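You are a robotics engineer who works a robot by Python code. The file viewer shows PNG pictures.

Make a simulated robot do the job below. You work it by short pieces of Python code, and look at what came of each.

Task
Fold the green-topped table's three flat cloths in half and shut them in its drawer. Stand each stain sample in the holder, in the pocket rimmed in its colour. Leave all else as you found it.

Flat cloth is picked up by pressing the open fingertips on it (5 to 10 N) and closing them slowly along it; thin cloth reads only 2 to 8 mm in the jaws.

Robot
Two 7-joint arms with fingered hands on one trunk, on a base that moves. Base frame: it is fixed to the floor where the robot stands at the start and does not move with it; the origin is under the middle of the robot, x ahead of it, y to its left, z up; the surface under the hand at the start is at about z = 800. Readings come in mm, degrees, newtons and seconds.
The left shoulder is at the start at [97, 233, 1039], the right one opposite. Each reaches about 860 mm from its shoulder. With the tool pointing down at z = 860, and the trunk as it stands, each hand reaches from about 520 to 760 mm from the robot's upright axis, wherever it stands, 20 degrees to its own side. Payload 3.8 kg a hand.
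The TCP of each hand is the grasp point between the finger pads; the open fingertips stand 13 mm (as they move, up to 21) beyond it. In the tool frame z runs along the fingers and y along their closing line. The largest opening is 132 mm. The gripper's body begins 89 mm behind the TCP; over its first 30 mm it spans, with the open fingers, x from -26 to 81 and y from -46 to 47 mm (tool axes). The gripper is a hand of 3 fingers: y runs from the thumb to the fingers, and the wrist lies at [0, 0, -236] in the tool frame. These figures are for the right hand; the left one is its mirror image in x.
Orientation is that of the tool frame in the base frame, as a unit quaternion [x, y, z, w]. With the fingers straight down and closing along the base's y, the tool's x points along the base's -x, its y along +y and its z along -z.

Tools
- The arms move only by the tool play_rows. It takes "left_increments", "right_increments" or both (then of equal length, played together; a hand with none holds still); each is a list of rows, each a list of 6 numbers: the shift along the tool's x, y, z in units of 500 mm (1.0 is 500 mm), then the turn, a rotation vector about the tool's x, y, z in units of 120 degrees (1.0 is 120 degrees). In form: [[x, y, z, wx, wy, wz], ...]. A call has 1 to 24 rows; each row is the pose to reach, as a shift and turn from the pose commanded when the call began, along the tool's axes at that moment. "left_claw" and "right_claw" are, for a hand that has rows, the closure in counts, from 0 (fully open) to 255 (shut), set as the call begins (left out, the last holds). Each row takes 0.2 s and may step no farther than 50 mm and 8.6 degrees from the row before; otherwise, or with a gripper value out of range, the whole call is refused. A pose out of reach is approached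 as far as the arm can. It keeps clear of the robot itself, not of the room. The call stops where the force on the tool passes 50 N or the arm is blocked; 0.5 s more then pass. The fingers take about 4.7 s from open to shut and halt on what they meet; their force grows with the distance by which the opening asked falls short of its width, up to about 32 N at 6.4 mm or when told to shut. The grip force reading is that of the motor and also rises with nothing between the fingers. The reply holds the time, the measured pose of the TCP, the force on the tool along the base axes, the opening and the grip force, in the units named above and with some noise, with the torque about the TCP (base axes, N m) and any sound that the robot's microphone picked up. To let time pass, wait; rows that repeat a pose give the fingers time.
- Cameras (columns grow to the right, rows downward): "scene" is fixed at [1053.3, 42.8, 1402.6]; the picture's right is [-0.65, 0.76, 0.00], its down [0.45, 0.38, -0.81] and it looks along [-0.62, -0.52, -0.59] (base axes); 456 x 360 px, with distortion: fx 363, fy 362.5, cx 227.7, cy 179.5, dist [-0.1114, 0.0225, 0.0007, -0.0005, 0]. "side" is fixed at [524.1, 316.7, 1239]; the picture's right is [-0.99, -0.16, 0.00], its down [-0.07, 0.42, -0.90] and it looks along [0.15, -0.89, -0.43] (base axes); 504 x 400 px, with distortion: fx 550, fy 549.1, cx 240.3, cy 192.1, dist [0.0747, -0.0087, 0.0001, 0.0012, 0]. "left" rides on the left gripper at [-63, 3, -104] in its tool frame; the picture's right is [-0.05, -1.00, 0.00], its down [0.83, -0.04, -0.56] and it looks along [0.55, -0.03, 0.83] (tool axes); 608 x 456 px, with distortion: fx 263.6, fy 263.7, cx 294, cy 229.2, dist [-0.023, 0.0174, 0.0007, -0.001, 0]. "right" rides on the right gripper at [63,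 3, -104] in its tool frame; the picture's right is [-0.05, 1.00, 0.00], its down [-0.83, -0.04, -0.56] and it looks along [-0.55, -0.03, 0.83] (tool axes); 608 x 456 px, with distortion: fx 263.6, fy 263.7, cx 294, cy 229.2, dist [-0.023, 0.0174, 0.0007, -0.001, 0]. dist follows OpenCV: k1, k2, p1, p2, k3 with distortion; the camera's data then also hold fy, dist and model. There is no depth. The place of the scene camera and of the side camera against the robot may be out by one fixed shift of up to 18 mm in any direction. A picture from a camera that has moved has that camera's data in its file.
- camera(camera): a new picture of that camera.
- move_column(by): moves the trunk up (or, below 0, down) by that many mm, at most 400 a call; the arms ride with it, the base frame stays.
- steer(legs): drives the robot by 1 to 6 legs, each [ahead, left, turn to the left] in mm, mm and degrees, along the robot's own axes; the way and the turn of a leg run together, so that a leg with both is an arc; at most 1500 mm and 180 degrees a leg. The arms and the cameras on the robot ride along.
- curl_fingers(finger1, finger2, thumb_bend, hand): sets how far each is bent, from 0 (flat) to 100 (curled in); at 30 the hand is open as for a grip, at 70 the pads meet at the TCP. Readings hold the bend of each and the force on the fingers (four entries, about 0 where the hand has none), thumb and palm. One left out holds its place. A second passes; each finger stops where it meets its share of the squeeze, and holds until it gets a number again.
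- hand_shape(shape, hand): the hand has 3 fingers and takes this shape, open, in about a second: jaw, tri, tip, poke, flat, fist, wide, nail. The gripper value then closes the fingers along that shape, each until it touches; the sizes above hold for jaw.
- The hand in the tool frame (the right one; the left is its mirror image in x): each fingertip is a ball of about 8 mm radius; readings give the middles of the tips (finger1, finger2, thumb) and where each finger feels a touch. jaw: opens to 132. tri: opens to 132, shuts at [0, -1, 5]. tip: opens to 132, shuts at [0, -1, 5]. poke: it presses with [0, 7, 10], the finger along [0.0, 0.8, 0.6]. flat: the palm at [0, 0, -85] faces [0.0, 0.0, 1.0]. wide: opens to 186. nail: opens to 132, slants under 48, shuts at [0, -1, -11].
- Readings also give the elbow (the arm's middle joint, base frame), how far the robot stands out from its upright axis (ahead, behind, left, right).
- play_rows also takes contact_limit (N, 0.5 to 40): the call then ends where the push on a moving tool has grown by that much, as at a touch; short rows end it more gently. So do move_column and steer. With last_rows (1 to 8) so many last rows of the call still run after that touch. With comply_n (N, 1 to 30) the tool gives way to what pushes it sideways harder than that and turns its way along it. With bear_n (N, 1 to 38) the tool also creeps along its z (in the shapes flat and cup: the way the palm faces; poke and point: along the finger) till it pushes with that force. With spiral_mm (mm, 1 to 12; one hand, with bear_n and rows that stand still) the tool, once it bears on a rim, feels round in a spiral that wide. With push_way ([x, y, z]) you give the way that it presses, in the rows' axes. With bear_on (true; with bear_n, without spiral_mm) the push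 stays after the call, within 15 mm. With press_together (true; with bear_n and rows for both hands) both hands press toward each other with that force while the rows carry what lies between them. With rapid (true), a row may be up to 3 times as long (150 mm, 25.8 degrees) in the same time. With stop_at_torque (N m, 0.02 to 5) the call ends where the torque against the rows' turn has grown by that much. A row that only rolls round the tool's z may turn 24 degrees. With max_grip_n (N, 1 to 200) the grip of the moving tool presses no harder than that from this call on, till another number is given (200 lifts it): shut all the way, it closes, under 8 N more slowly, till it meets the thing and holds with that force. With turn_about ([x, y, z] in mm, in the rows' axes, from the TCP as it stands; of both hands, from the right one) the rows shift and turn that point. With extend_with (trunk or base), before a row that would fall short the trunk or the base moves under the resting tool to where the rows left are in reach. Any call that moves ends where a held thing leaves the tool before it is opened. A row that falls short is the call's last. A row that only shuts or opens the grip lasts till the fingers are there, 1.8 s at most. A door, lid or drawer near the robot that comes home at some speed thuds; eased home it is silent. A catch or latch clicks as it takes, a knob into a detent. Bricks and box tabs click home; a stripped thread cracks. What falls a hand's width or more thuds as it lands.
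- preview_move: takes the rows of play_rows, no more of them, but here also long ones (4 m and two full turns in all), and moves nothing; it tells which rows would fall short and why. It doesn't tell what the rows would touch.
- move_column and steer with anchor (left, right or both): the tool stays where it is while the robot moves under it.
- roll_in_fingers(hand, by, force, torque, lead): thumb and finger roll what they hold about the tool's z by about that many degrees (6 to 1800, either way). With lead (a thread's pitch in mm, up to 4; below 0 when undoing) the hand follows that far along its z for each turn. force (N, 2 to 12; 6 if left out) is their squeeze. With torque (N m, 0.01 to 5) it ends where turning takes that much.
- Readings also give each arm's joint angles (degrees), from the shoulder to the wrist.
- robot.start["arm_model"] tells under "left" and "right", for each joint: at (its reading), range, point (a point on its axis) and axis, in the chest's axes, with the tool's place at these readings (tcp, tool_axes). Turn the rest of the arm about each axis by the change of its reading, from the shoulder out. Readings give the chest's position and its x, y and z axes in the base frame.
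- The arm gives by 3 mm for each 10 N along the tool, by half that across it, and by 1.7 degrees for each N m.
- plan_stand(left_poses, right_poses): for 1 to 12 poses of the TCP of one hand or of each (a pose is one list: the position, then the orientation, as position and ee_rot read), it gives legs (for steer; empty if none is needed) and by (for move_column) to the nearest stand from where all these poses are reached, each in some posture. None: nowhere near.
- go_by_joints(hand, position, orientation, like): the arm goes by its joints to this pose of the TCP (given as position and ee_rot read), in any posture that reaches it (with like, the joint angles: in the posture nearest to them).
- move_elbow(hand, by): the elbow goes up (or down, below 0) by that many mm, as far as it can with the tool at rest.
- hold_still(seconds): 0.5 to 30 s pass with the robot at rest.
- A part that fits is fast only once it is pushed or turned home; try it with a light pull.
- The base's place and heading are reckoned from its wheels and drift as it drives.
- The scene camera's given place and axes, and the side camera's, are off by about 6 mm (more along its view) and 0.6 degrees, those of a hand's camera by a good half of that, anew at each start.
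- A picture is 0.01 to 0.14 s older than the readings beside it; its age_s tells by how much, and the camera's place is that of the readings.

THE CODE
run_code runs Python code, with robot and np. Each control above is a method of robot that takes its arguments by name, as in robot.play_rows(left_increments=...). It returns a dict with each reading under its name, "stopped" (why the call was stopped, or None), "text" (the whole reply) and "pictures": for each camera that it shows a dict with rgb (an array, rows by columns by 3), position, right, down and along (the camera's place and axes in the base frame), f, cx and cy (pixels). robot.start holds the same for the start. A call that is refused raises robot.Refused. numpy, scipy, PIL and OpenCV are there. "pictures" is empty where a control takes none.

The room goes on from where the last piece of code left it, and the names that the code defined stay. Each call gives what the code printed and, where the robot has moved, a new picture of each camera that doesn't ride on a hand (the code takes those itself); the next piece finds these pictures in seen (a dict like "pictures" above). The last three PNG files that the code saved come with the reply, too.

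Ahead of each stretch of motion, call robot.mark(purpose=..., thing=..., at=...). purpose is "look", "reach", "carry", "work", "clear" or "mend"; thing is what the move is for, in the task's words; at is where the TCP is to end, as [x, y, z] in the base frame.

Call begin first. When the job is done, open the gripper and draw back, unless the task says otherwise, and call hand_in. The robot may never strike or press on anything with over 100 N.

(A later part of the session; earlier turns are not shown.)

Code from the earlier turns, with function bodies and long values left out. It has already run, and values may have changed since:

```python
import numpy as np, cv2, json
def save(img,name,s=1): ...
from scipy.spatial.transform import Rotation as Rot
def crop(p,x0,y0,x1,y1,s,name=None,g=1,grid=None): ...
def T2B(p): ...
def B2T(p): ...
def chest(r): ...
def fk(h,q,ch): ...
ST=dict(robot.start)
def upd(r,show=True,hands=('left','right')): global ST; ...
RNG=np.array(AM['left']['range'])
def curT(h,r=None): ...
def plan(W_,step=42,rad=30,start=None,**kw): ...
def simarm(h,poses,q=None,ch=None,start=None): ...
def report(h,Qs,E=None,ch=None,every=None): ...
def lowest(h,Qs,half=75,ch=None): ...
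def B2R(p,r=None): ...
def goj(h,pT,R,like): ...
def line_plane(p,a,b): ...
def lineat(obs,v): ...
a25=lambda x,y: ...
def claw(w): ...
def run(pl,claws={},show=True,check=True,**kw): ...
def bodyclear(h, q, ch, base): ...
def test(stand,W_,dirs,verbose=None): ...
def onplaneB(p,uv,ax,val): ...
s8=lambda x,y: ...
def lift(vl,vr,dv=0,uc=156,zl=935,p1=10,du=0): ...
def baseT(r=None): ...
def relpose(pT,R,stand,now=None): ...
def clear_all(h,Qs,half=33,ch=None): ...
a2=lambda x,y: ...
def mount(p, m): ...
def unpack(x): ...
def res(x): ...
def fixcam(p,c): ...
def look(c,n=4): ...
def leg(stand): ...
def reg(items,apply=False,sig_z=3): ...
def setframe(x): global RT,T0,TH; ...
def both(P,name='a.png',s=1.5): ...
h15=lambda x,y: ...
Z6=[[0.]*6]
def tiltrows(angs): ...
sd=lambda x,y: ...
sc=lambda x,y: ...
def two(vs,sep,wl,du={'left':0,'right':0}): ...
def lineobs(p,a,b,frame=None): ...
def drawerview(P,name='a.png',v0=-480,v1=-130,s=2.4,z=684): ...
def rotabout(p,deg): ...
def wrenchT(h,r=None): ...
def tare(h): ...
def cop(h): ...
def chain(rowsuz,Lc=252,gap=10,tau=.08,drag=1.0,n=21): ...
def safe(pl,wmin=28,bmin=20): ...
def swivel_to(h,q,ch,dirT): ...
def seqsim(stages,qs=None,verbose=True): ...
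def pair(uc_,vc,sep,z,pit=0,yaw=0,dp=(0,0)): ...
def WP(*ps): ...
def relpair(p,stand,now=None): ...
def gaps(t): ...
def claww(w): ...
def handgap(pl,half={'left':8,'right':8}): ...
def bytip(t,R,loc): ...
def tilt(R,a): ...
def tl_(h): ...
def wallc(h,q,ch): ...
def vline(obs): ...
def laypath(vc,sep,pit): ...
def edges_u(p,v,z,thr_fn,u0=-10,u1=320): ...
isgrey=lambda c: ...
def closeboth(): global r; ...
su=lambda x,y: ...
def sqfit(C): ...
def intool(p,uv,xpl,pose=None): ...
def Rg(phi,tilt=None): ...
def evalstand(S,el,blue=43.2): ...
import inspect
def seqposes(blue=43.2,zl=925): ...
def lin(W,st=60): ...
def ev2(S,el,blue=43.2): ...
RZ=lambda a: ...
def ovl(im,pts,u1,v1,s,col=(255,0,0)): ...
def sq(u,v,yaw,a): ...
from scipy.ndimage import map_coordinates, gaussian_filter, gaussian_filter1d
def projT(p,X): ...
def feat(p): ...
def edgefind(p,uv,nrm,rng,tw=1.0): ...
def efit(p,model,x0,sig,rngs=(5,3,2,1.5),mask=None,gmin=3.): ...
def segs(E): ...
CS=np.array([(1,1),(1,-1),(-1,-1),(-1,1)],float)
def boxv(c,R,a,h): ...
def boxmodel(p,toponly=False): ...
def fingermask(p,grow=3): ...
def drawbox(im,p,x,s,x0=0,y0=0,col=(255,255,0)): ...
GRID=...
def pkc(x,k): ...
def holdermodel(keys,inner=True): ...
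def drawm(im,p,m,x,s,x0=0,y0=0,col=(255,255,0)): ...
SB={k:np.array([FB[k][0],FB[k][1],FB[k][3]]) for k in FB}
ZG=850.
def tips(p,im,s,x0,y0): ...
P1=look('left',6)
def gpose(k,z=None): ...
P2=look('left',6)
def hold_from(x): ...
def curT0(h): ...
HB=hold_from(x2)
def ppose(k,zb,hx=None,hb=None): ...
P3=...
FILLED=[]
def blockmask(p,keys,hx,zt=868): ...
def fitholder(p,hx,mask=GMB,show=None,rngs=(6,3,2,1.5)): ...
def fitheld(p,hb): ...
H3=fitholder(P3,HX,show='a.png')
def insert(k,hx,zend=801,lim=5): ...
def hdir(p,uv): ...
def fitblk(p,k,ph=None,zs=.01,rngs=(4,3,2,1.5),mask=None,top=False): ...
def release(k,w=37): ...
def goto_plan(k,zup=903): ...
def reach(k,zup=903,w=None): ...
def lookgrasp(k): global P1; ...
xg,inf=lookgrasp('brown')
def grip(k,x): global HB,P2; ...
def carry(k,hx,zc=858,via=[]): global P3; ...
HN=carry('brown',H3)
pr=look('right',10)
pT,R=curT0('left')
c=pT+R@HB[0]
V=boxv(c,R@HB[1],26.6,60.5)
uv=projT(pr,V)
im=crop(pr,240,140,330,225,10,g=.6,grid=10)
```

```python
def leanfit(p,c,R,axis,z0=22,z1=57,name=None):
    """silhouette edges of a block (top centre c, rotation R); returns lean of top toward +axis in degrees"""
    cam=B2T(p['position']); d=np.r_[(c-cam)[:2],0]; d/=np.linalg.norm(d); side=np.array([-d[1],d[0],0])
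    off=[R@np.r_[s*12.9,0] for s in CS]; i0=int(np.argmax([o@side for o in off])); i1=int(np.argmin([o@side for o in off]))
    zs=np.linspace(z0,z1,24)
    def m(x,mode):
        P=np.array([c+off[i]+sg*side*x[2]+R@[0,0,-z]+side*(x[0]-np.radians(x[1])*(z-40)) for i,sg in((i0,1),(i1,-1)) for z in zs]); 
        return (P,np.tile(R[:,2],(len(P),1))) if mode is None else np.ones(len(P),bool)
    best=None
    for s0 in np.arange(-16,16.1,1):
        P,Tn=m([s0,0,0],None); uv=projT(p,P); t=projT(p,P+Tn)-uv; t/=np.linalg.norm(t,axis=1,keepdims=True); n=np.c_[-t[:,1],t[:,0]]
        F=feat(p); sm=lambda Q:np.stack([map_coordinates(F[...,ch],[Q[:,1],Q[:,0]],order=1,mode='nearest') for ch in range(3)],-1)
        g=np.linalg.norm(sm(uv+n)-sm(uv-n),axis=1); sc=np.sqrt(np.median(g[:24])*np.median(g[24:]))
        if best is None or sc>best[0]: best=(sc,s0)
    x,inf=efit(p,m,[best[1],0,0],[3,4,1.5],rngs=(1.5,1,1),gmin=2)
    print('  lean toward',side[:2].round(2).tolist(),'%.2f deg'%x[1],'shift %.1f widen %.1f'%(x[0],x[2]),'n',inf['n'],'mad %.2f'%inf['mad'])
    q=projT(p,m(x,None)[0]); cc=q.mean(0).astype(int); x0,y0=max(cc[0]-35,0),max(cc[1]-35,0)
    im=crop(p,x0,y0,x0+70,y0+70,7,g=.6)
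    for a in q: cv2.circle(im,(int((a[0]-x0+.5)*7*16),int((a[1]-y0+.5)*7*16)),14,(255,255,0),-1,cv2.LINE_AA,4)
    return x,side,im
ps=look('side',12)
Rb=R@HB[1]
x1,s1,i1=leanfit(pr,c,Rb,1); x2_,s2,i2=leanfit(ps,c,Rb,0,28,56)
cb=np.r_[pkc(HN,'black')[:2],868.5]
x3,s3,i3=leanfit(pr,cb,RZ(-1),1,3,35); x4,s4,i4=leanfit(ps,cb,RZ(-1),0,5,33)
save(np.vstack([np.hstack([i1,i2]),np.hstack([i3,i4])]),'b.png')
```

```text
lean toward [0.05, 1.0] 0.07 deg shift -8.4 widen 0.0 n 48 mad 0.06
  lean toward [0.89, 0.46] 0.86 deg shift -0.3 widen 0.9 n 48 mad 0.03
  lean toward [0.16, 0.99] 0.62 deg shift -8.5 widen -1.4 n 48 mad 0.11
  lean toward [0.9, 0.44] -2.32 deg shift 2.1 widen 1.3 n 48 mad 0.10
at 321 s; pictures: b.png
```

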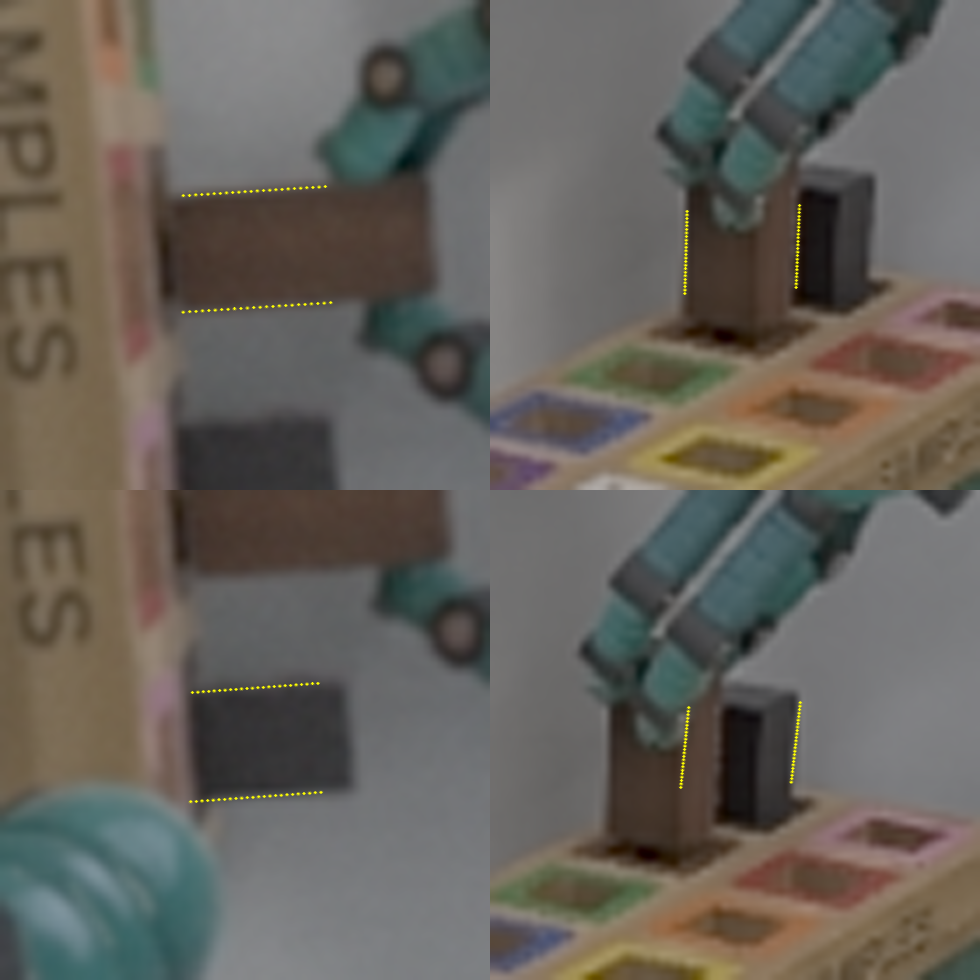

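```python
def update_hb(x):
    global HB
    pT,R=curT0('left'); c=pT+R@HB[0]; Rb=R@HB[1]; y0=Rot.from_matrix(Rb).as_euler('xyz',degrees=True)[2]
    HB=(R.T@(np.array([x[0],x[1],c[2]])-pT), R.T@RZ(x[3]-y0)@Rb)
update_hb(fitheld(P3,HB))
d=insert('brown',HN); print(ST['left_finger forces'],ST['left_touch'])
P4=look('left',4); H4=fitholder(P4,HN,show='a.png')
pr=look('right',4); crop(pr,230,100,340,225,6,'b.png',g=.6)
```

```text
held: expected [423.59, -640.04, 897.04] -0.74 seen [423.26, -641.28, 896.67, -0.65] n 36 mad 0.21 inl 0.81
t 323.2 stopped: stopped in row 8 (left hand): the force on the tool changed by as much as was asked; the commanded pose now lies on the row's line, as far along as the tool got | base [63.4, -509.5, -51.5] chest [56.3, -495.7, 1179.9] pitch 8.3 out [700.0, 280.0, 350.0, 360.0] trunk [-477.0, 4.0]
  left T [ 422.2 -639.5  860.3] F [-0.1 -0.2  0.4] w 24.6 g 11.9 elb [ 198.1 -371.5 1159. ] q [90.3, 29.4, -92.5, 61.8, -119.4, 64.9, -0.2]
   left_touch [[-12.3, 13.2, 5.1], [12.3, 13.5, 5.1], [-0.1, -14.0, 4.7]]
bottom [ 422.9 -639.9  809.5] depth 18.9 pocket [ 422.6 -639.2  828.4]
[5.2, 5.8, 0.0, 0.1, 10.9, 0.0] [[-12.3, 13.2, 5.1], [12.3, 13.5, 5.1], [-0.1, -14.0, 4.7]]
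holder [394.66, -583.3, 828.36, -0.96, 57.52, 55.48, 43.66, 29.31] n 293 mad 0.17 inl 0.98
at 323 s; pictures: scene, side, a.png, b.png
```

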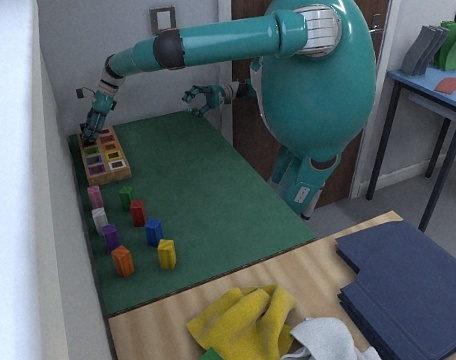

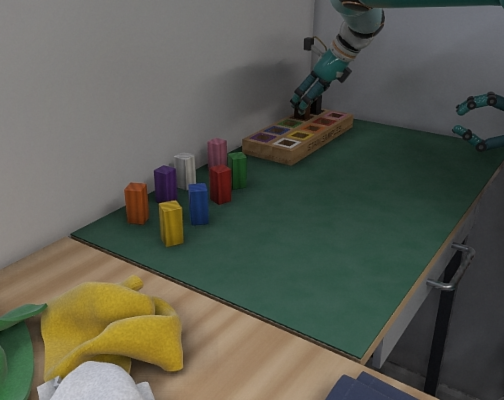

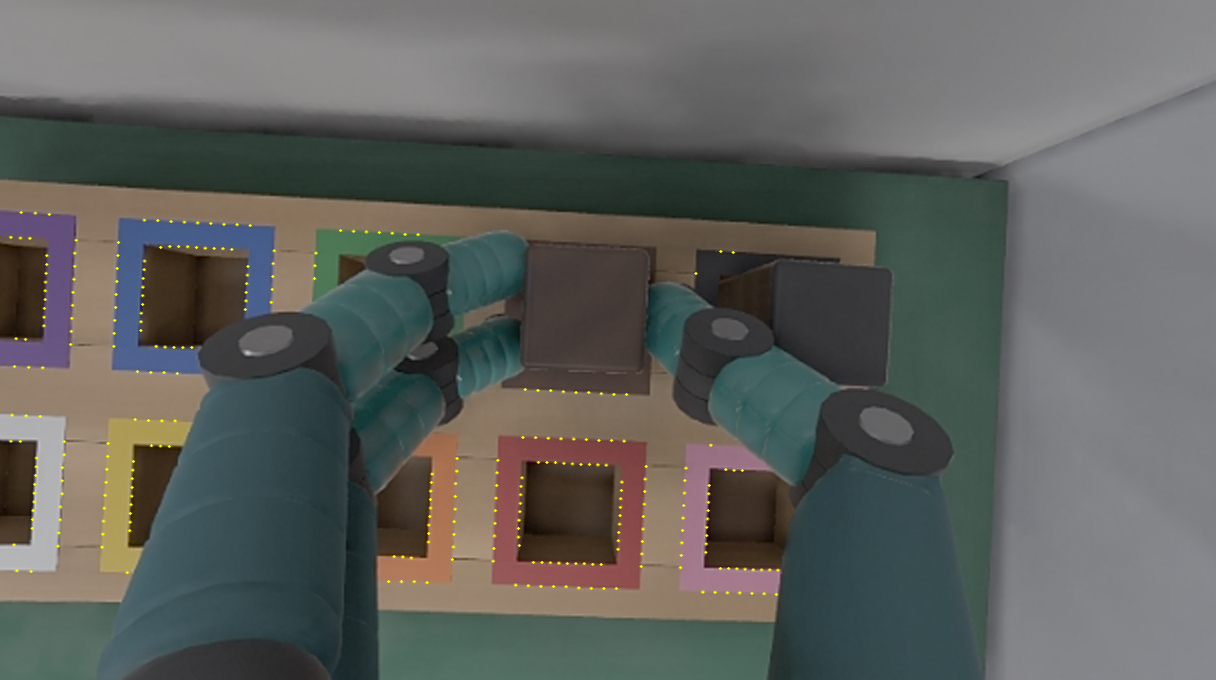

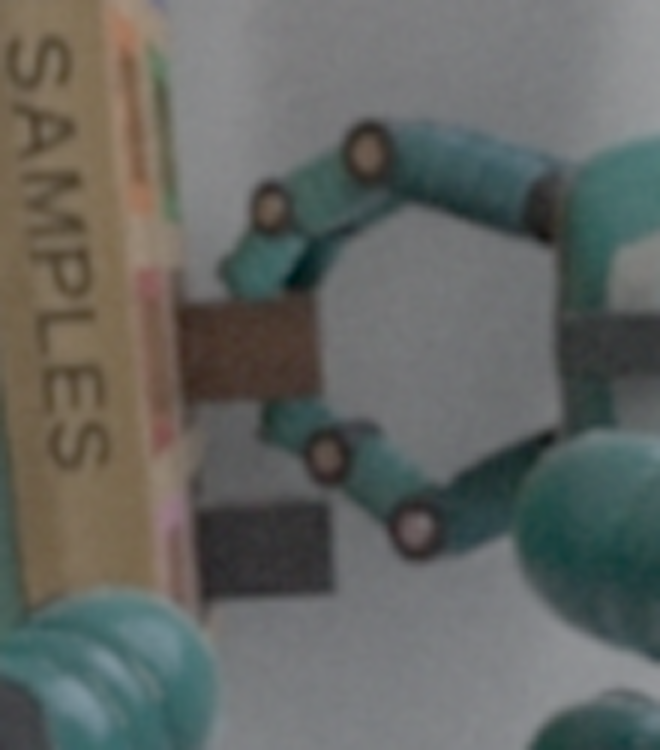

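```python
def cycle_a(prev,k,zc=876,w=38):
    global HN
    release(prev,w)
    reach(k,903)
    x,inf=lookgrasp(k); import shutil; shutil.copy('a.png','g.png')
    assert inf['n']>=24 and inf['inl']>.7 and np.abs(x[:2]-SB[k][:2]).max()<5 and abs(x[3]-SB[k][2])<7
    grip(k,x)
    HN=carry(k,H4,zc)
    update_hb(fitheld(P3,HB))
    pT,R=curT0('left'); c=pT+R@HB[0]
    pr=look('right',6); ps=look('side',8)
    a,_,i1=leanfit(pr,c,R@HB[1],1); b,_,i2=leanfit(ps,c,R@HB[1],0,28,56)
    save(np.hstack([i1,i2]) if i1.shape==i2.shape else i2,'b.png')
    return a[1],b[1]
SB['pink']=np.array([446.5,-342.3,-2.7])
cycle_a('brown','pink',870)
```

```text
released 37.4 [None, None, [4.0, -43.1, -9.2]]
left n 13 walls {'right': (107, 'fing', 0), 'back': (30, 'fing', 10)} min joint margin [ 77.  53.  50.  43.  35.  47. 165.] err 0.0 max dq 8 end q [  80.   75.  -97.   98. -129.   49.   -3.] elbow [ 184. -118. 1204.]
t 327.3 stopped: None | base [63.4, -509.5, -51.5] chest [56.3, -495.7, 1180.1] pitch 8.3 out [590.0, 280.0, 570.0, 360.0] trunk [-477.0, 4.0]
  left T [ 444.4 -341.8  850.3] F [-0.2  0.2  0. ] w 37.8 g 0.1 elb [ 182.5 -115.8 1201.2] q [79.1, 75.6, -95.3, 98.1, -128.4, 49.7, -4.1]
pink [447.42, -340.43, 860.48, -2.39] d [0.9, 1.9, 0.3] n 36 mad 0.09 inl 1.00
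grip w 25.7 f [4.8, 5.0, 0.1, 0.0, 9.7, 0.0] F [0.0, 0.1, -0.1] None
in grip [447.0, -340.49, 860.89, -3.53] moved [-0.43, -0.06, 0.41, -1.14] 36 mad 0.18
HB [-6.21, -0.06, -8.36]
left n 15 walls {'right': (52, 'fing', 14), 'back': (30, 'fing', 1)} min joint margin [ 74.  45.  52.  42.  36.  39. 163.] err 0.0 max dq 8 end q [  94.   22.  -90.   63. -119.   74.    5.] elbow [ 180. -414. 1169.]
t 331.9 stopped: None | base [63.4, -509.5, -51.5] chest [56.4, -495.8, 1179.9] pitch 8.3 out [670.0, 280.0, 310.0, 360.0] trunk [-477.0, 4.0]
  left T [ 362.6 -693.6  887.9] F [-0.2  0.  -0.1] w 25.7 g 12.0 elb [ 181.7 -411.1 1170.9] q [94.1, 22.9, -90.3, 63.8, -119.1, 73.2, 5.9]
   left_touch [[-12.2, 13.4, 5.1], [12.3, 13.8, 4.6], [-0.2, -14.2, 3.2]]
holder [394.54, -584.11, 828.34, -1.03, 57.52, 55.48, 43.66, 29.24] n 294 mad 0.15 inl 0.98
held: expected [363.23, -693.6, 898.29] -1.2 seen [363.41, -693.75, 898.04, -1.03] n 35 mad 0.14 inl 0.91
pocket - foot [0.5, -0.48, -9.45] lean [-0.4 -0.1 -1.2]
held: expected [363.23, -693.6, 898.29] -1.2 seen [363.41, -693.75, 898.04, -1.03] n 35 mad 0.14 inl 0.91
  lean toward [0.18, 0.98] 0.21 deg shift -5.5 widen 0.8 n 48 mad 0.07
  lean toward [0.91, 0.41] -1.48 deg shift 14.5 widen 3.0 n 48 mad 0.07
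at 332 s; pictures: scene, side, g.png, a.png, b.png
```

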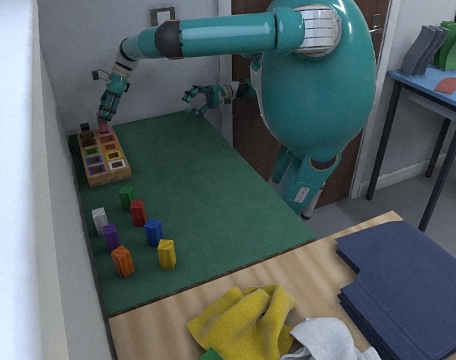

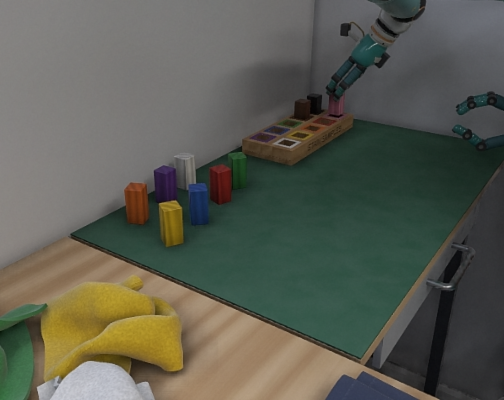

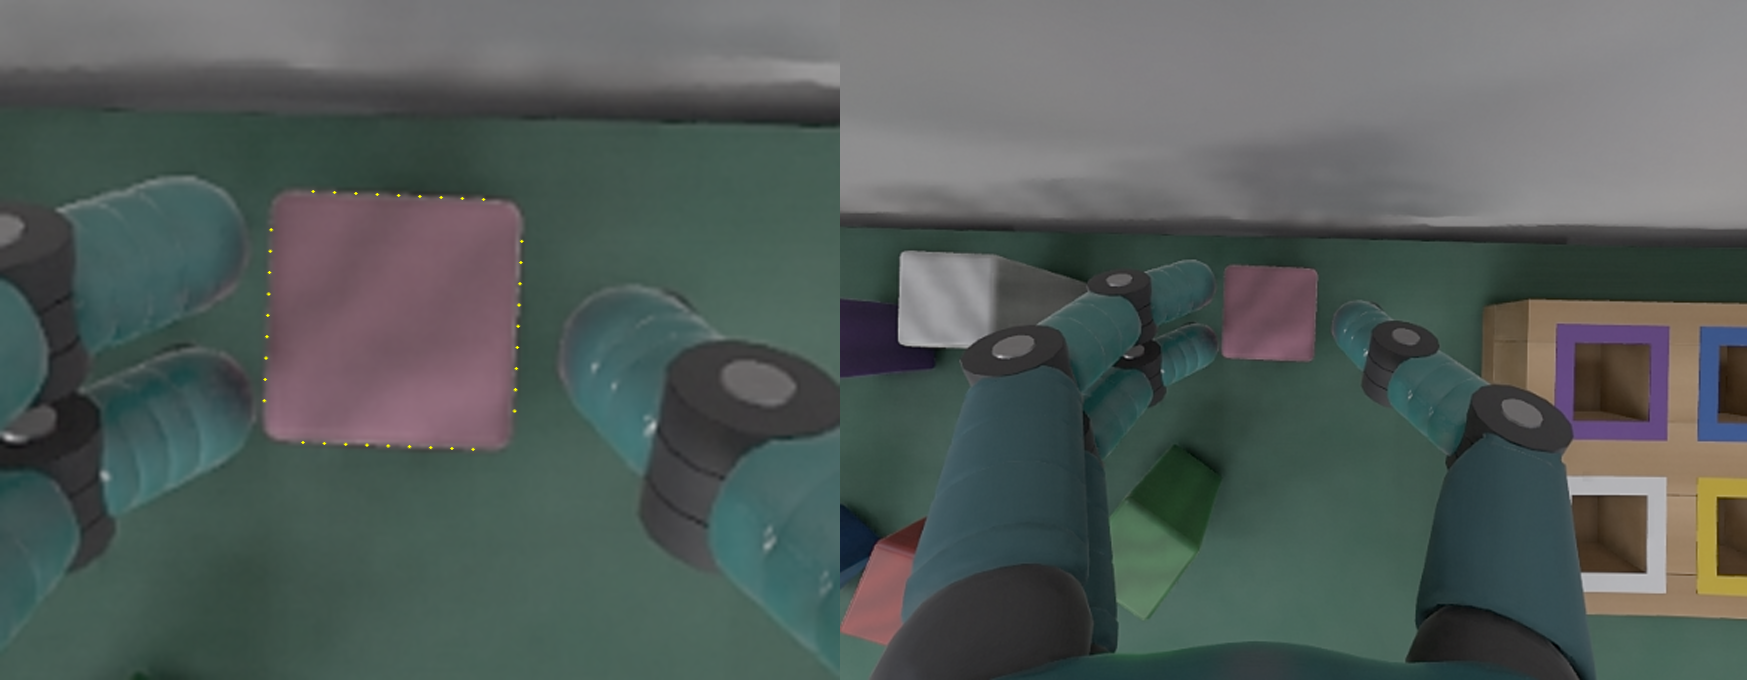

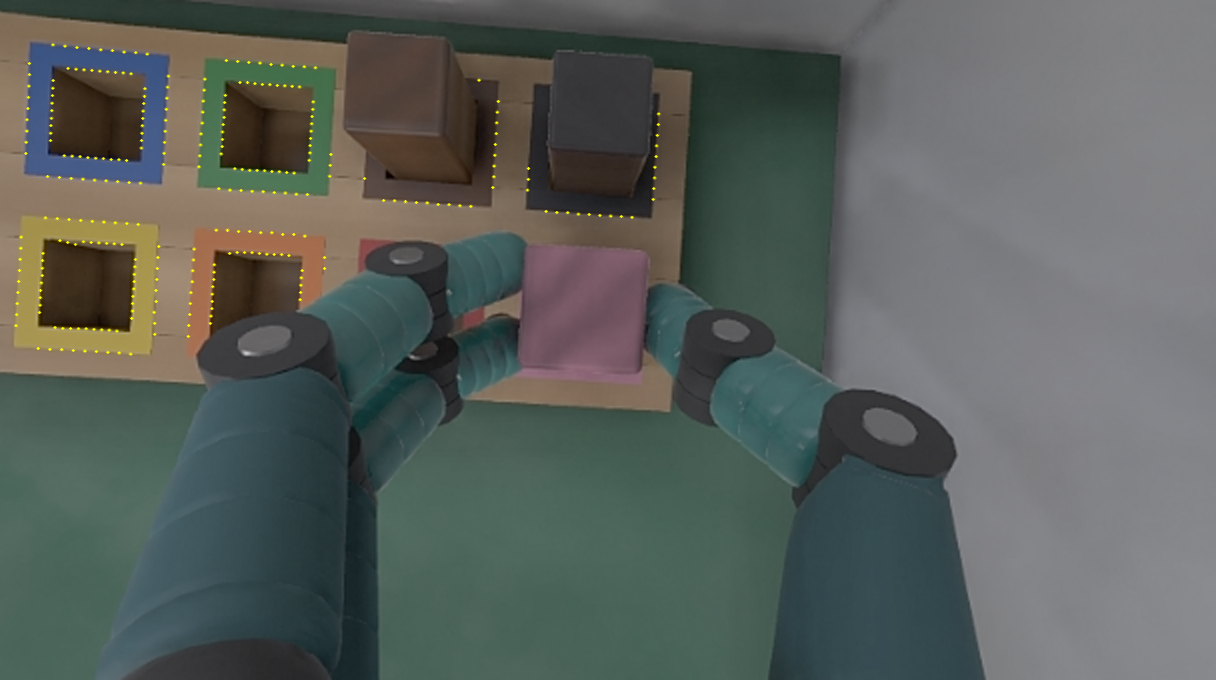

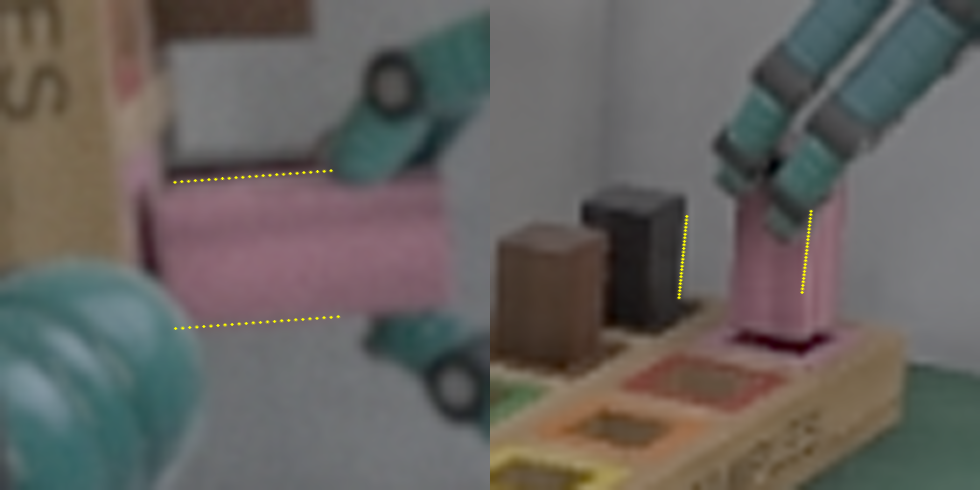

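```python
def release(k,w=38):
    p0,R0=curT('left'); robot.mark(purpose='clear',thing=k+' stain sample',at=list(map(float,T2B(p0+[0,0,40]))))
    sh=[.4,2.0,2.8] if GRID[k][1]<4 else [0,0,0]
    rws=[[0,s/500,0,0,0,0] for s in sh] if sh[-1] else Z6
    r=upd(robot.play_rows(left_increments=rws,left_claw=claw(w)),False); print('released',r['left_width'],r.get('left_touch'),r['left_wrist_force'])
    if k not in FILLED: FILLED.append(k)
src=inspect.getsource(leanfit).replace("np.arange(-16,16.1,1)","(np.arange(-12,-1.9,.5) if axis==1 else np.arange(-4,4.1,.5))"); exec(src)
def seat(k):
    global H4,P4
    d=insert(k,HN); print(ST['left_finger forces'])
    P4=look('left',4); H4=fitholder(P4,HN,show='s.png')
    assert d>16.5, 'not seated'
seat('pink')
```

```text
t 334.1 stopped: stopped in row 8 (left hand): the force on the tool changed by as much as was asked; the commanded pose now lies on the row's line, as far along as the tool got | base [63.4, -509.5, -51.5] chest [56.4, -495.9, 1179.8] pitch 8.4 out [670.0, 280.0, 310.0, 360.0] trunk [-477.0, 5.0]
  left T [ 363.5 -693.9  859.8] F [ 0.4 -0.1 -0.3] w 24.6 g 11.8 elb [ 175.4 -420.5 1153. ] q [92.0, 20.2, -91.4, 59.6, -120.1, 71.6, 5.4]
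   left_touch [[-11.4, 12.6, 5.2], [10.9, 12.8, 5.2], [-0.1, -14.8, 3.8]]
bottom [ 364.2 -693.9  809.7] depth 18.7 pocket [ 363.8 -694.5  828.3]
[5.1, 5.6, 0.1, 0.1, 10.8, 0.0]
holder [394.58, -584.01, 827.97, -0.99, 57.52, 55.49, 43.74, 29.21] n 247 mad 0.15 inl 0.98
at 334 s; pictures: scene, side, s.png
```

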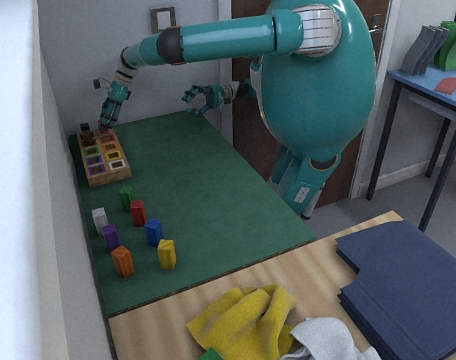

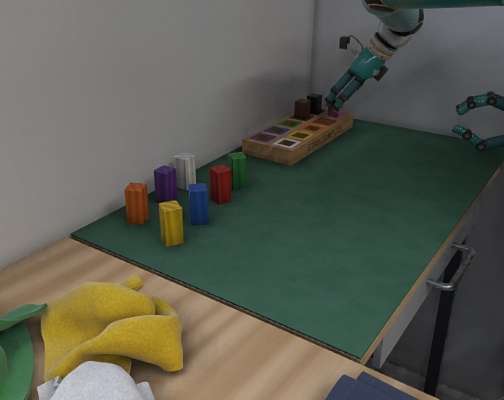

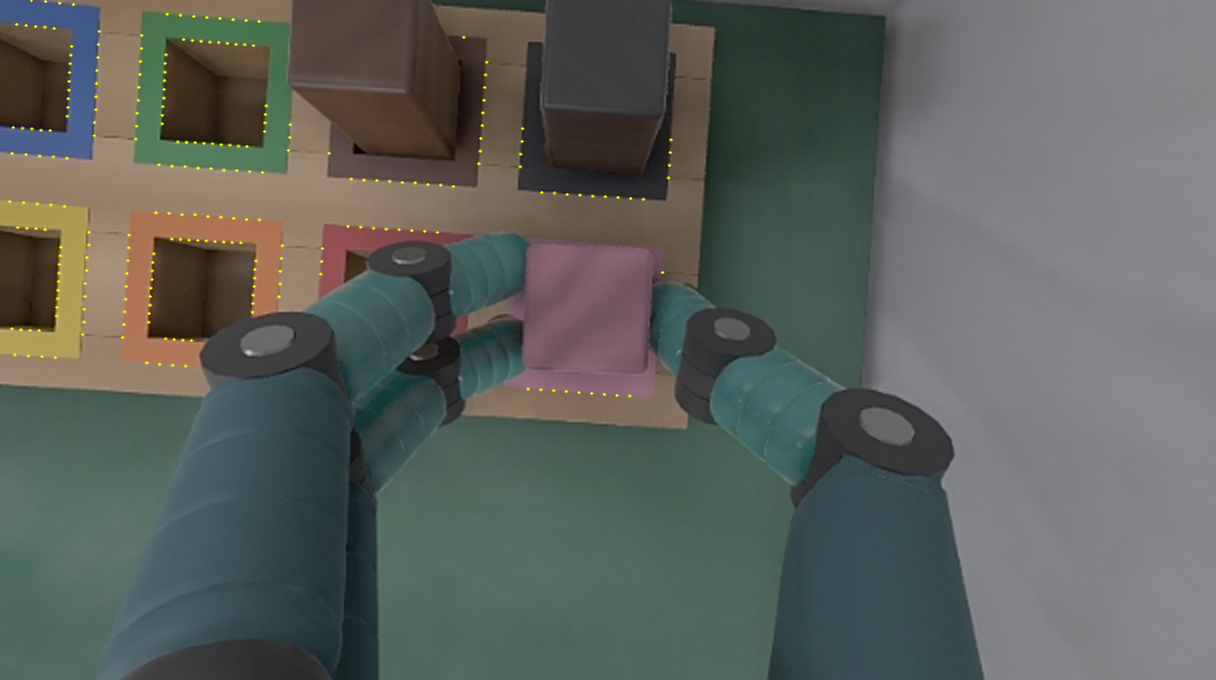

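```python
SB['red']=np.array([364.3,-236.8,-19.6])
cycle_a('pink','red',876)
```

```text
released 36.7 None [0.4, -0.2, 0.1]
left n 17 walls {'right': (52, 'fing', 1), 'back': (105, 'fing', 16)} min joint margin [ 75.  43.  43.  23.  26.  40. 146.] err 0.0 max dq 12 end q [  75.   99. -104.  115. -138.   29.  -15.] elbow [ 101.  -20. 1247.]
t 339.2 stopped: None | base [63.4, -509.5, -51.5] chest [56.5, -495.8, 1179.9] pitch 8.4 out [460.0, 280.0, 620.0, 360.0] trunk [-477.0, 5.0]
  left T [ 362.3 -236.   849.1] F [-0.2  0.1  0.3] w 36.7 g 0.0 elb [  98.8  -17.6 1242.9] q [71.4, 99.5, -100.0, 115.8, -138.9, 29.7, -15.5]
red [362.88, -234.34, 860.82, -20.87] d [-1.4, 2.5, -1.3] n 34 mad 0.16 inl 1.00
grip w 25.4 f [5.7, 5.3, 0.1, 0.0, 10.9, 0.0] F [0.0, 0.1, 0.2] None
in grip [362.3, -234.0, 861.84, -21.83] moved [-0.58, 0.34, 1.02, -0.96] 36 mad 0.12
HB [-5.96, 0.85, -9.06]
left n 16 walls {'right': (106, 'fing', 14), 'back': (106, 'fing', 3)} min joint margin [ 76.  41.  47.  22.  29.  38. 140.] err 0.0 max dq 10 end q [  91.   33.  -89.   78. -123.   75.   10.] elbow [ 205. -355. 1173.]
t 344.0 stopped: None | base [63.4, -509.5, -51.5] chest [56.3, -495.7, 1180.1] pitch 8.3 out [640.0, 280.0, 360.0, 360.0] trunk [-477.0, 5.0]
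  left T [ 363.7 -640.1  884.5] F [ 0.1  0.2 -0.2] w 24.6 g 11.6 elb [ 203.7 -357.9 1179.1] q [92.6, 33.0, -91.6, 78.3, -121.7, 73.7, 10.9]
   left_touch [[-10.7, 15.1, 4.9], [12.1, 15.0, 5.4], [0.6, -13.1, 4.6]]
holder [394.3, -583.41, 828.3, -0.99, 57.52, 55.63, 43.69, 29.24] n 360 mad 0.15 inl 1.00
held: expected [363.65, -639.23, 895.34] -1.2 seen [362.94, -639.63, 894.8, -1.33] n 36 mad 0.18 inl 0.75
pocket - foot [0.73, 0.49, -6.54] lean [ 0.2 -0.2 -1.2]
held: expected [363.65, -639.23, 895.34] -1.2 seen [362.94, -639.63, 894.8, -1.33] n 36 mad 0.18 inl 0.75
  lean toward [0.05, 1.0] 0.09 deg shift -5.5 widen 0.3 n 48 mad 0.09
  lean toward [0.91, 0.42] 0.57 deg shift 1.2 widen 1.5 n 48 mad 0.09
at 344 s; pictures: scene, side, g.png, a.png, b.png
```

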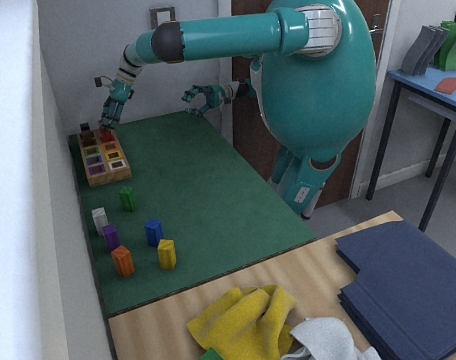

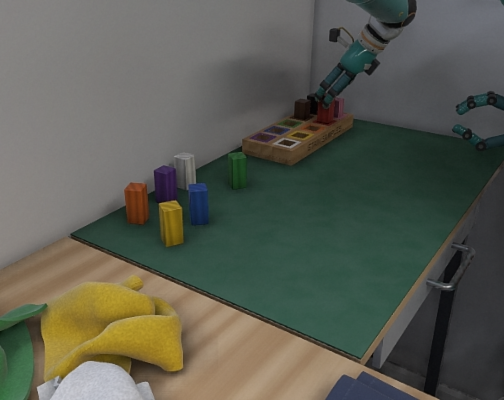

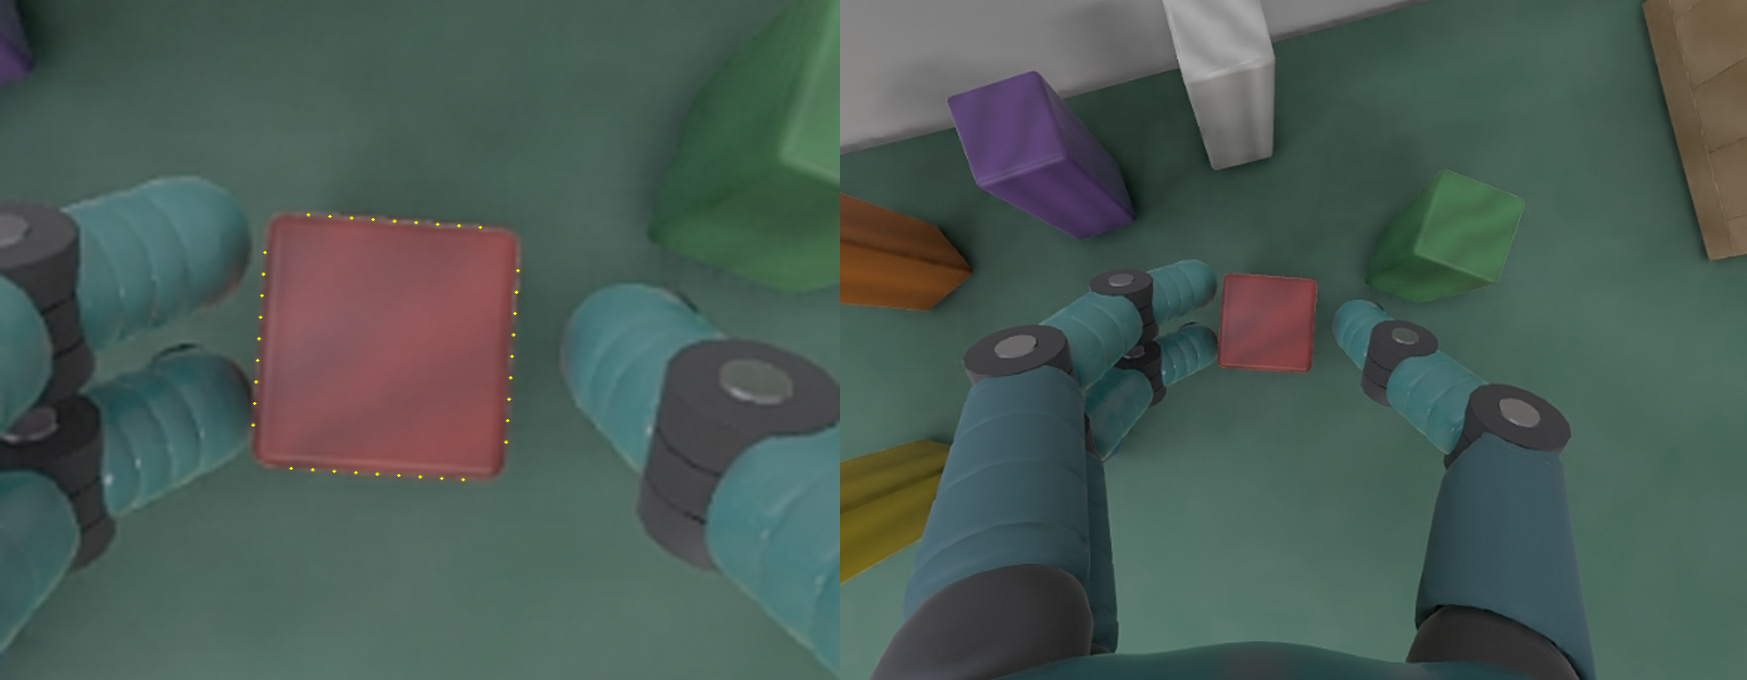

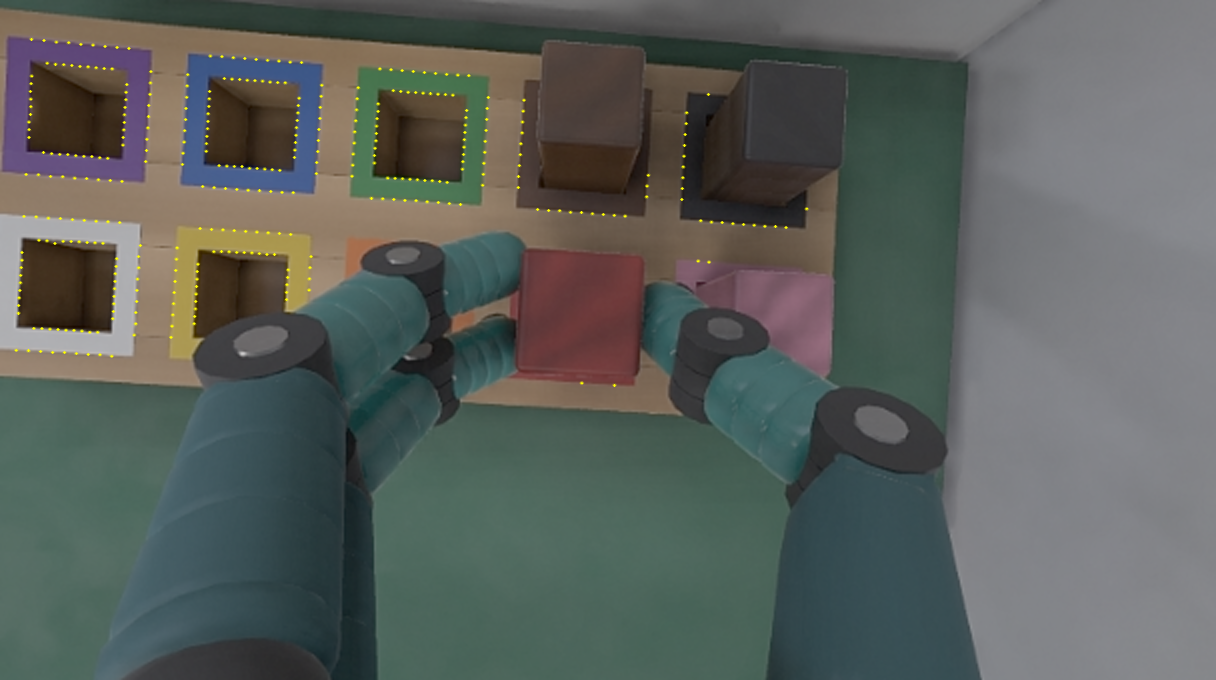

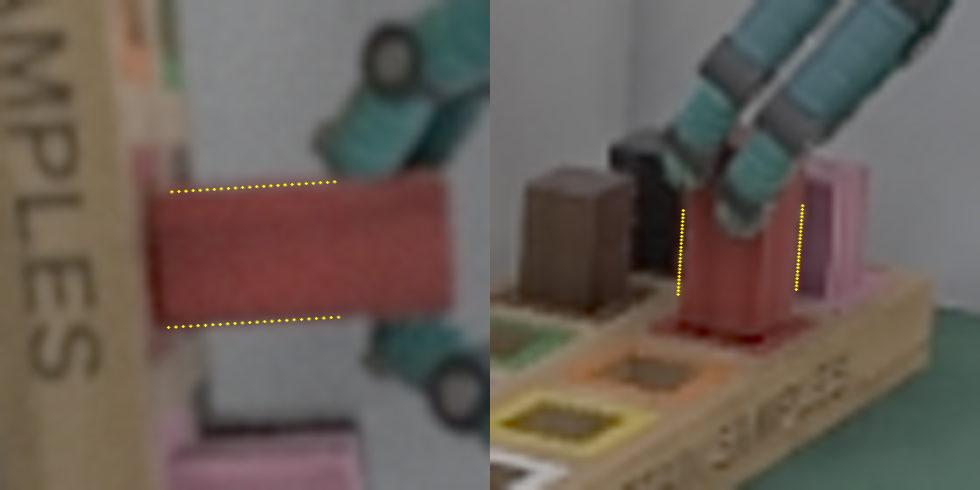

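```python
seat('red')
im=crop(P1,0,0,608,260,2,g=.65); NEW={}
for k in('green','purple','white'):
    x,inf=fitblk(P1,k,zs=3,rngs=(7,4,3,2,1.5)); drawbox(im,P1,x,2); NEW[k]=x
save(im,'a.png')
```

```text
t 346.2 stopped: stopped in row 8 (left hand): the force on the tool changed by as much as was asked; the commanded pose now lies on the row's line, as far along as the tool got | base [63.4, -509.5, -51.5] chest [56.2, -495.5, 1180.0] pitch 8.3 out [650.0, 280.0, 360.0, 360.0] trunk [-477.0, 4.0]
  left T [ 365.1 -639.1  860.6] F [0.2 0.2 1.8] w 24.6 g 12.0 elb [ 201.9 -361.3 1164. ] q [90.5, 31.7, -92.2, 76.0, -123.0, 71.8, 11.2]
   left_touch [[-11.2, 14.8, 4.4], [11.8, 15.7, 4.9], [-0.4, -12.9, 4.3]]
bottom [ 364.2 -638.6  810.9] depth 17.4 pocket [ 364.6 -638.5  828.3]
[5.7, 5.9, 0.0, 0.0, 11.3, 0.0]
holder [394.09, -583.48, 827.92, -0.98, 57.52, 55.63, 43.7, 29.29] n 326 mad 0.15 inl 0.99
green [372.96, -300.03, 857.08, -36.71] d [-0.6, 3.6, -1.6] n 72 mad 0.22 inl 0.96
purple [437.92, -179.71, 857.3, 2.14] d [-1.0, 2.1, 0.6] n 70 mad 0.12 inl 0.80
white [447.84, -245.67, 861.0, -2.53] d [-2.5, 3.0, 0.1] n 48 mad 0.10 inl 0.92
at 346 s; pictures: scene, side, s.png, a.png
```

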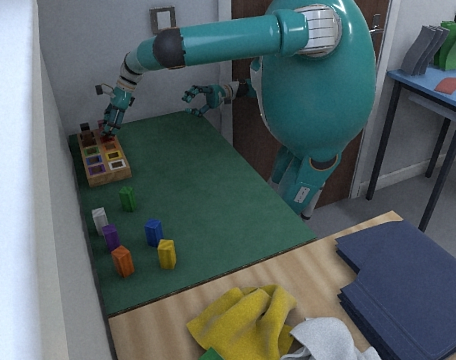

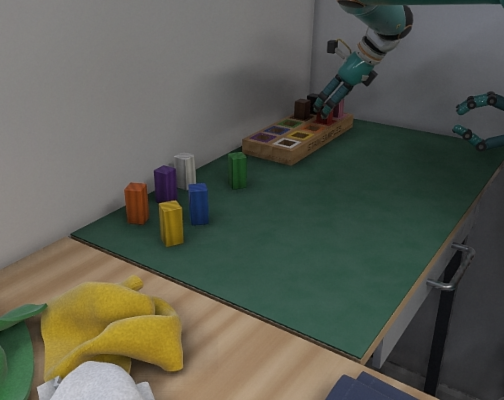

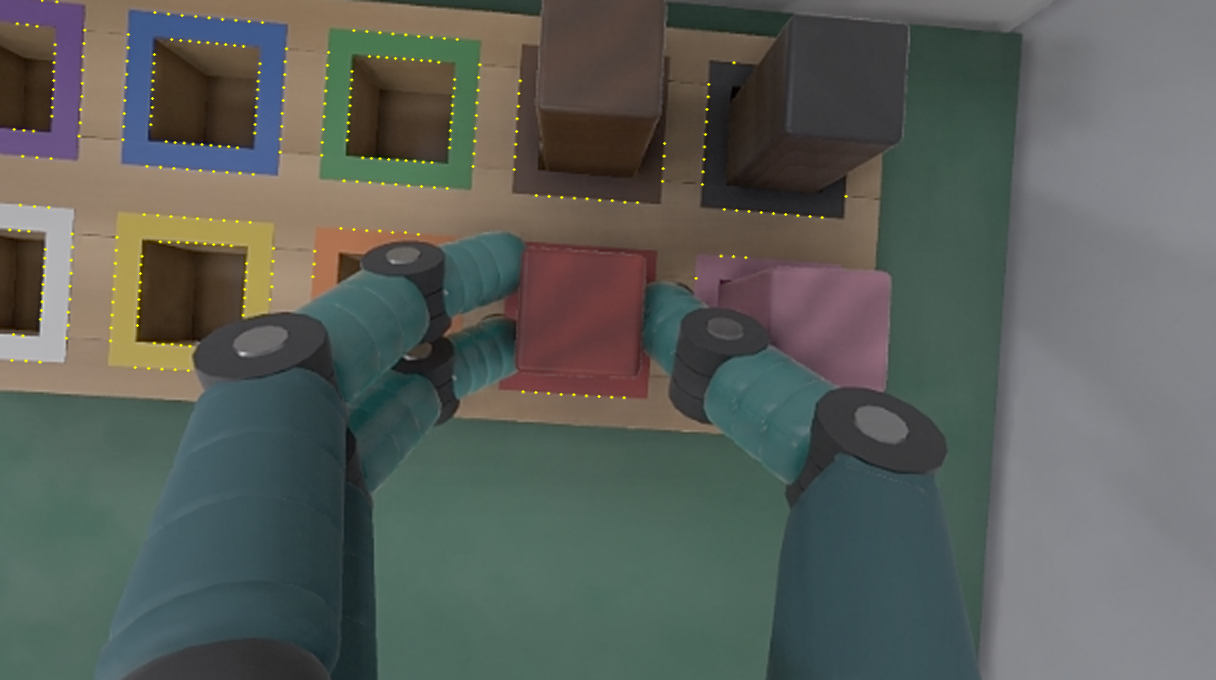

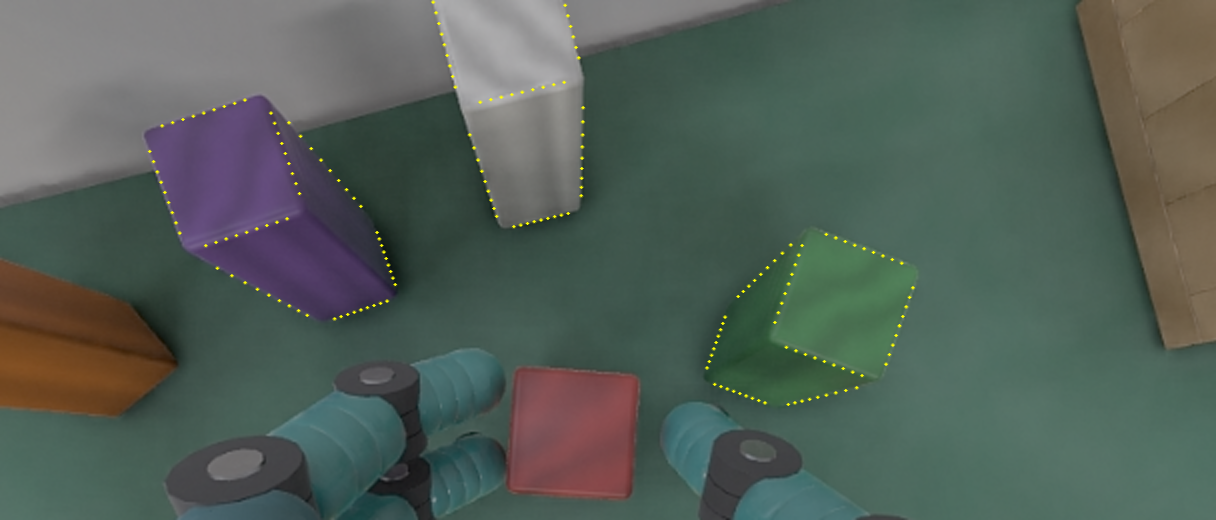

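```python
SB['green']=np.array([373.0,-300.6,-36.6]); SB['purple']=np.array([438.3,-179.3,2.0]); SB['white']=np.array([449,-246,-2.5])
SB['blue']+=[-1,2.5,0]; SB['orange']+=[-1,2.5,0]; SB['yellow']+=[-1,2.5,0]
print({k:SB[k].round(1).tolist() for k in('blue','orange','yellow')})
def simall(order,yaws={}):
    q=np.array(ST['left_joint angles']); st=curT('left'); ch=chest(ST)
    for k in order:
        old=SB[k].copy(); SB[k][2]+=yaws.get(k,0)
        up=st[0].copy(); up[2]=903
        a=plan({'left':[(up,st[1]),gpose(k,903),gpose(k)]},step=42,rad=18,acc=11,start={'left':st})['left']
        b=plan({'left':[gpose(k,926),ppose(k,876,H4),ppose(k,808,H4)]},step=42,rad=20,acc=11,start={'left':a[-1]})['left']
        Qs,E=simarm('left',a+b,q,ch); mg=np.minimum(Qs-RNG[:,0],RNG[:,1]-Qs).min(0)
        print(k,round(SB[k][2]),'E %.1f'%E.max(),'marg',mg.round().tolist(),'minJ6 %.0f'%np.abs(Qs[:,5]).min(),'dq %.0f'%np.abs(np.diff(Qs,axis=0)).max(),'q grasp',Qs[len(a)-1].round().tolist(),'elb',B2T(fk('left',Qs[len(a)-1],ch)[2][3]).round().tolist())
        q=Qs[-1]; st=b[-1]; SB[k]=old
simall(['green','orange','blue','yellow','purple','white']); print()
simall(['green','orange','blue','yellow','purple','white'],{'green':90,'yellow':90})
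```

```text
{'blue': [348.6, -154.0, 45.2], 'orange': [430.2, -101.5, 25.6], 'yellow': [341.8, -81.5, -29.9]}
green -37 E 0.0 marg [75.0, 48.0, 42.0, 28.0, 36.0, 41.0, 120.0] minJ6 23 dq 15 q grasp [79.0, 93.0, -104.0, 110.0, -124.0, 23.0, -40.0] elb [126.0, -41.0, 1238.0]
orange 26 E 0.0 marg [74.0, 46.0, 42.0, 32.0, 38.0, 40.0, 156.0] minJ6 44 dq 6 q grasp [76.0, 95.0, -105.0, 97.0, -126.0, 44.0, 7.0] elb [118.0, -33.0, 1238.0]
blue 45 E 0.0 marg [76.0, 50.0, 44.0, 26.0, 36.0, 36.0, 135.0] minJ6 63 dq 6 q grasp [78.0, 92.0, -103.0, 113.0, -128.0, 68.0, 37.0] elb [132.0, -48.0, 1234.0]
yellow -30 E 0.0 marg [78.0, 25.0, 14.0, 20.0, 35.0, 40.0, 34.0] minJ6 10 dq 29 q grasp [91.0, 113.0, -133.0, 101.0, -37.0, 10.0, -138.0] elb [33.0, 19.0, 1271.0]
purple 2 E 0.0 marg [80.0, 48.0, 48.0, 33.0, 35.0, 41.0, 153.0] minJ6 36 dq 6 q grasp [73.0, 94.0, -99.0, 100.0, -127.0, 36.0, -10.0] elb [123.0, -37.0, 1231.0]
white -2 E 0.0 marg [80.0, 55.0, 50.0, 33.0, 32.0, 43.0, 154.0] minJ6 40 dq 7 q grasp [76.0, 87.0, -97.0, 99.0, -127.0, 40.0, -11.0] elb [148.0, -64.0, 1218.0]

green 53 E 0.0 marg [76.0, 55.0, 53.0, 41.0, 41.0, 25.0, 126.0] minJ6 66 dq 7 q grasp [81.0, 67.0, -94.0, 99.0, -117.0, 85.0, 46.0] elb [201.0, -158.0, 1188.0]
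orange 26 E 0.0 marg [77.0, 46.0, 47.0, 32.0, 37.0, 38.0, 158.0] minJ6 45 dq 6 q grasp [72.0, 95.0, -100.0, 97.0, -126.0, 45.0, 6.0] elb [116.0, -30.0, 1234.0]
blue 45 E 0.0 marg [79.0, 49.0, 49.0, 26.0, 36.0, 34.0, 135.0] minJ6 65 dq 6 q grasp [74.0, 92.0, -98.0, 113.0, -128.0, 69.0, 37.0] elb [130.0, -44.0, 1228.0]
yellow 60 E 0.0 marg [79.0, 45.0, 49.0, 25.0, 34.0, 32.0, 132.0] minJ6 66 dq 5 q grasp [72.0, 96.0, -98.0, 108.0, -122.0, 69.0, 40.0] elb [113.0, -28.0, 1235.0]
purple 2 E 0.0 marg [81.0, 48.0, 49.0, 33.0, 35.0, 41.0, 153.0] minJ6 36 dq 6 q grasp [73.0, 94.0, -98.0, 100.0, -127.0, 36.0, -11.0] elb [123.0, -36.0, 1230.0]
white -2 E 0.0 marg [81.0, 55.0, 50.0, 33.0, 32.0, 42.0, 154.0] minJ6 40 dq 7 q grasp [75.0, 87.0, -97.0, 99.0, -127.0, 40.0, -11.0] elb [148.0, -63.0, 1217.0]
at 346 s; pictures: none, as the robot has not moved
```

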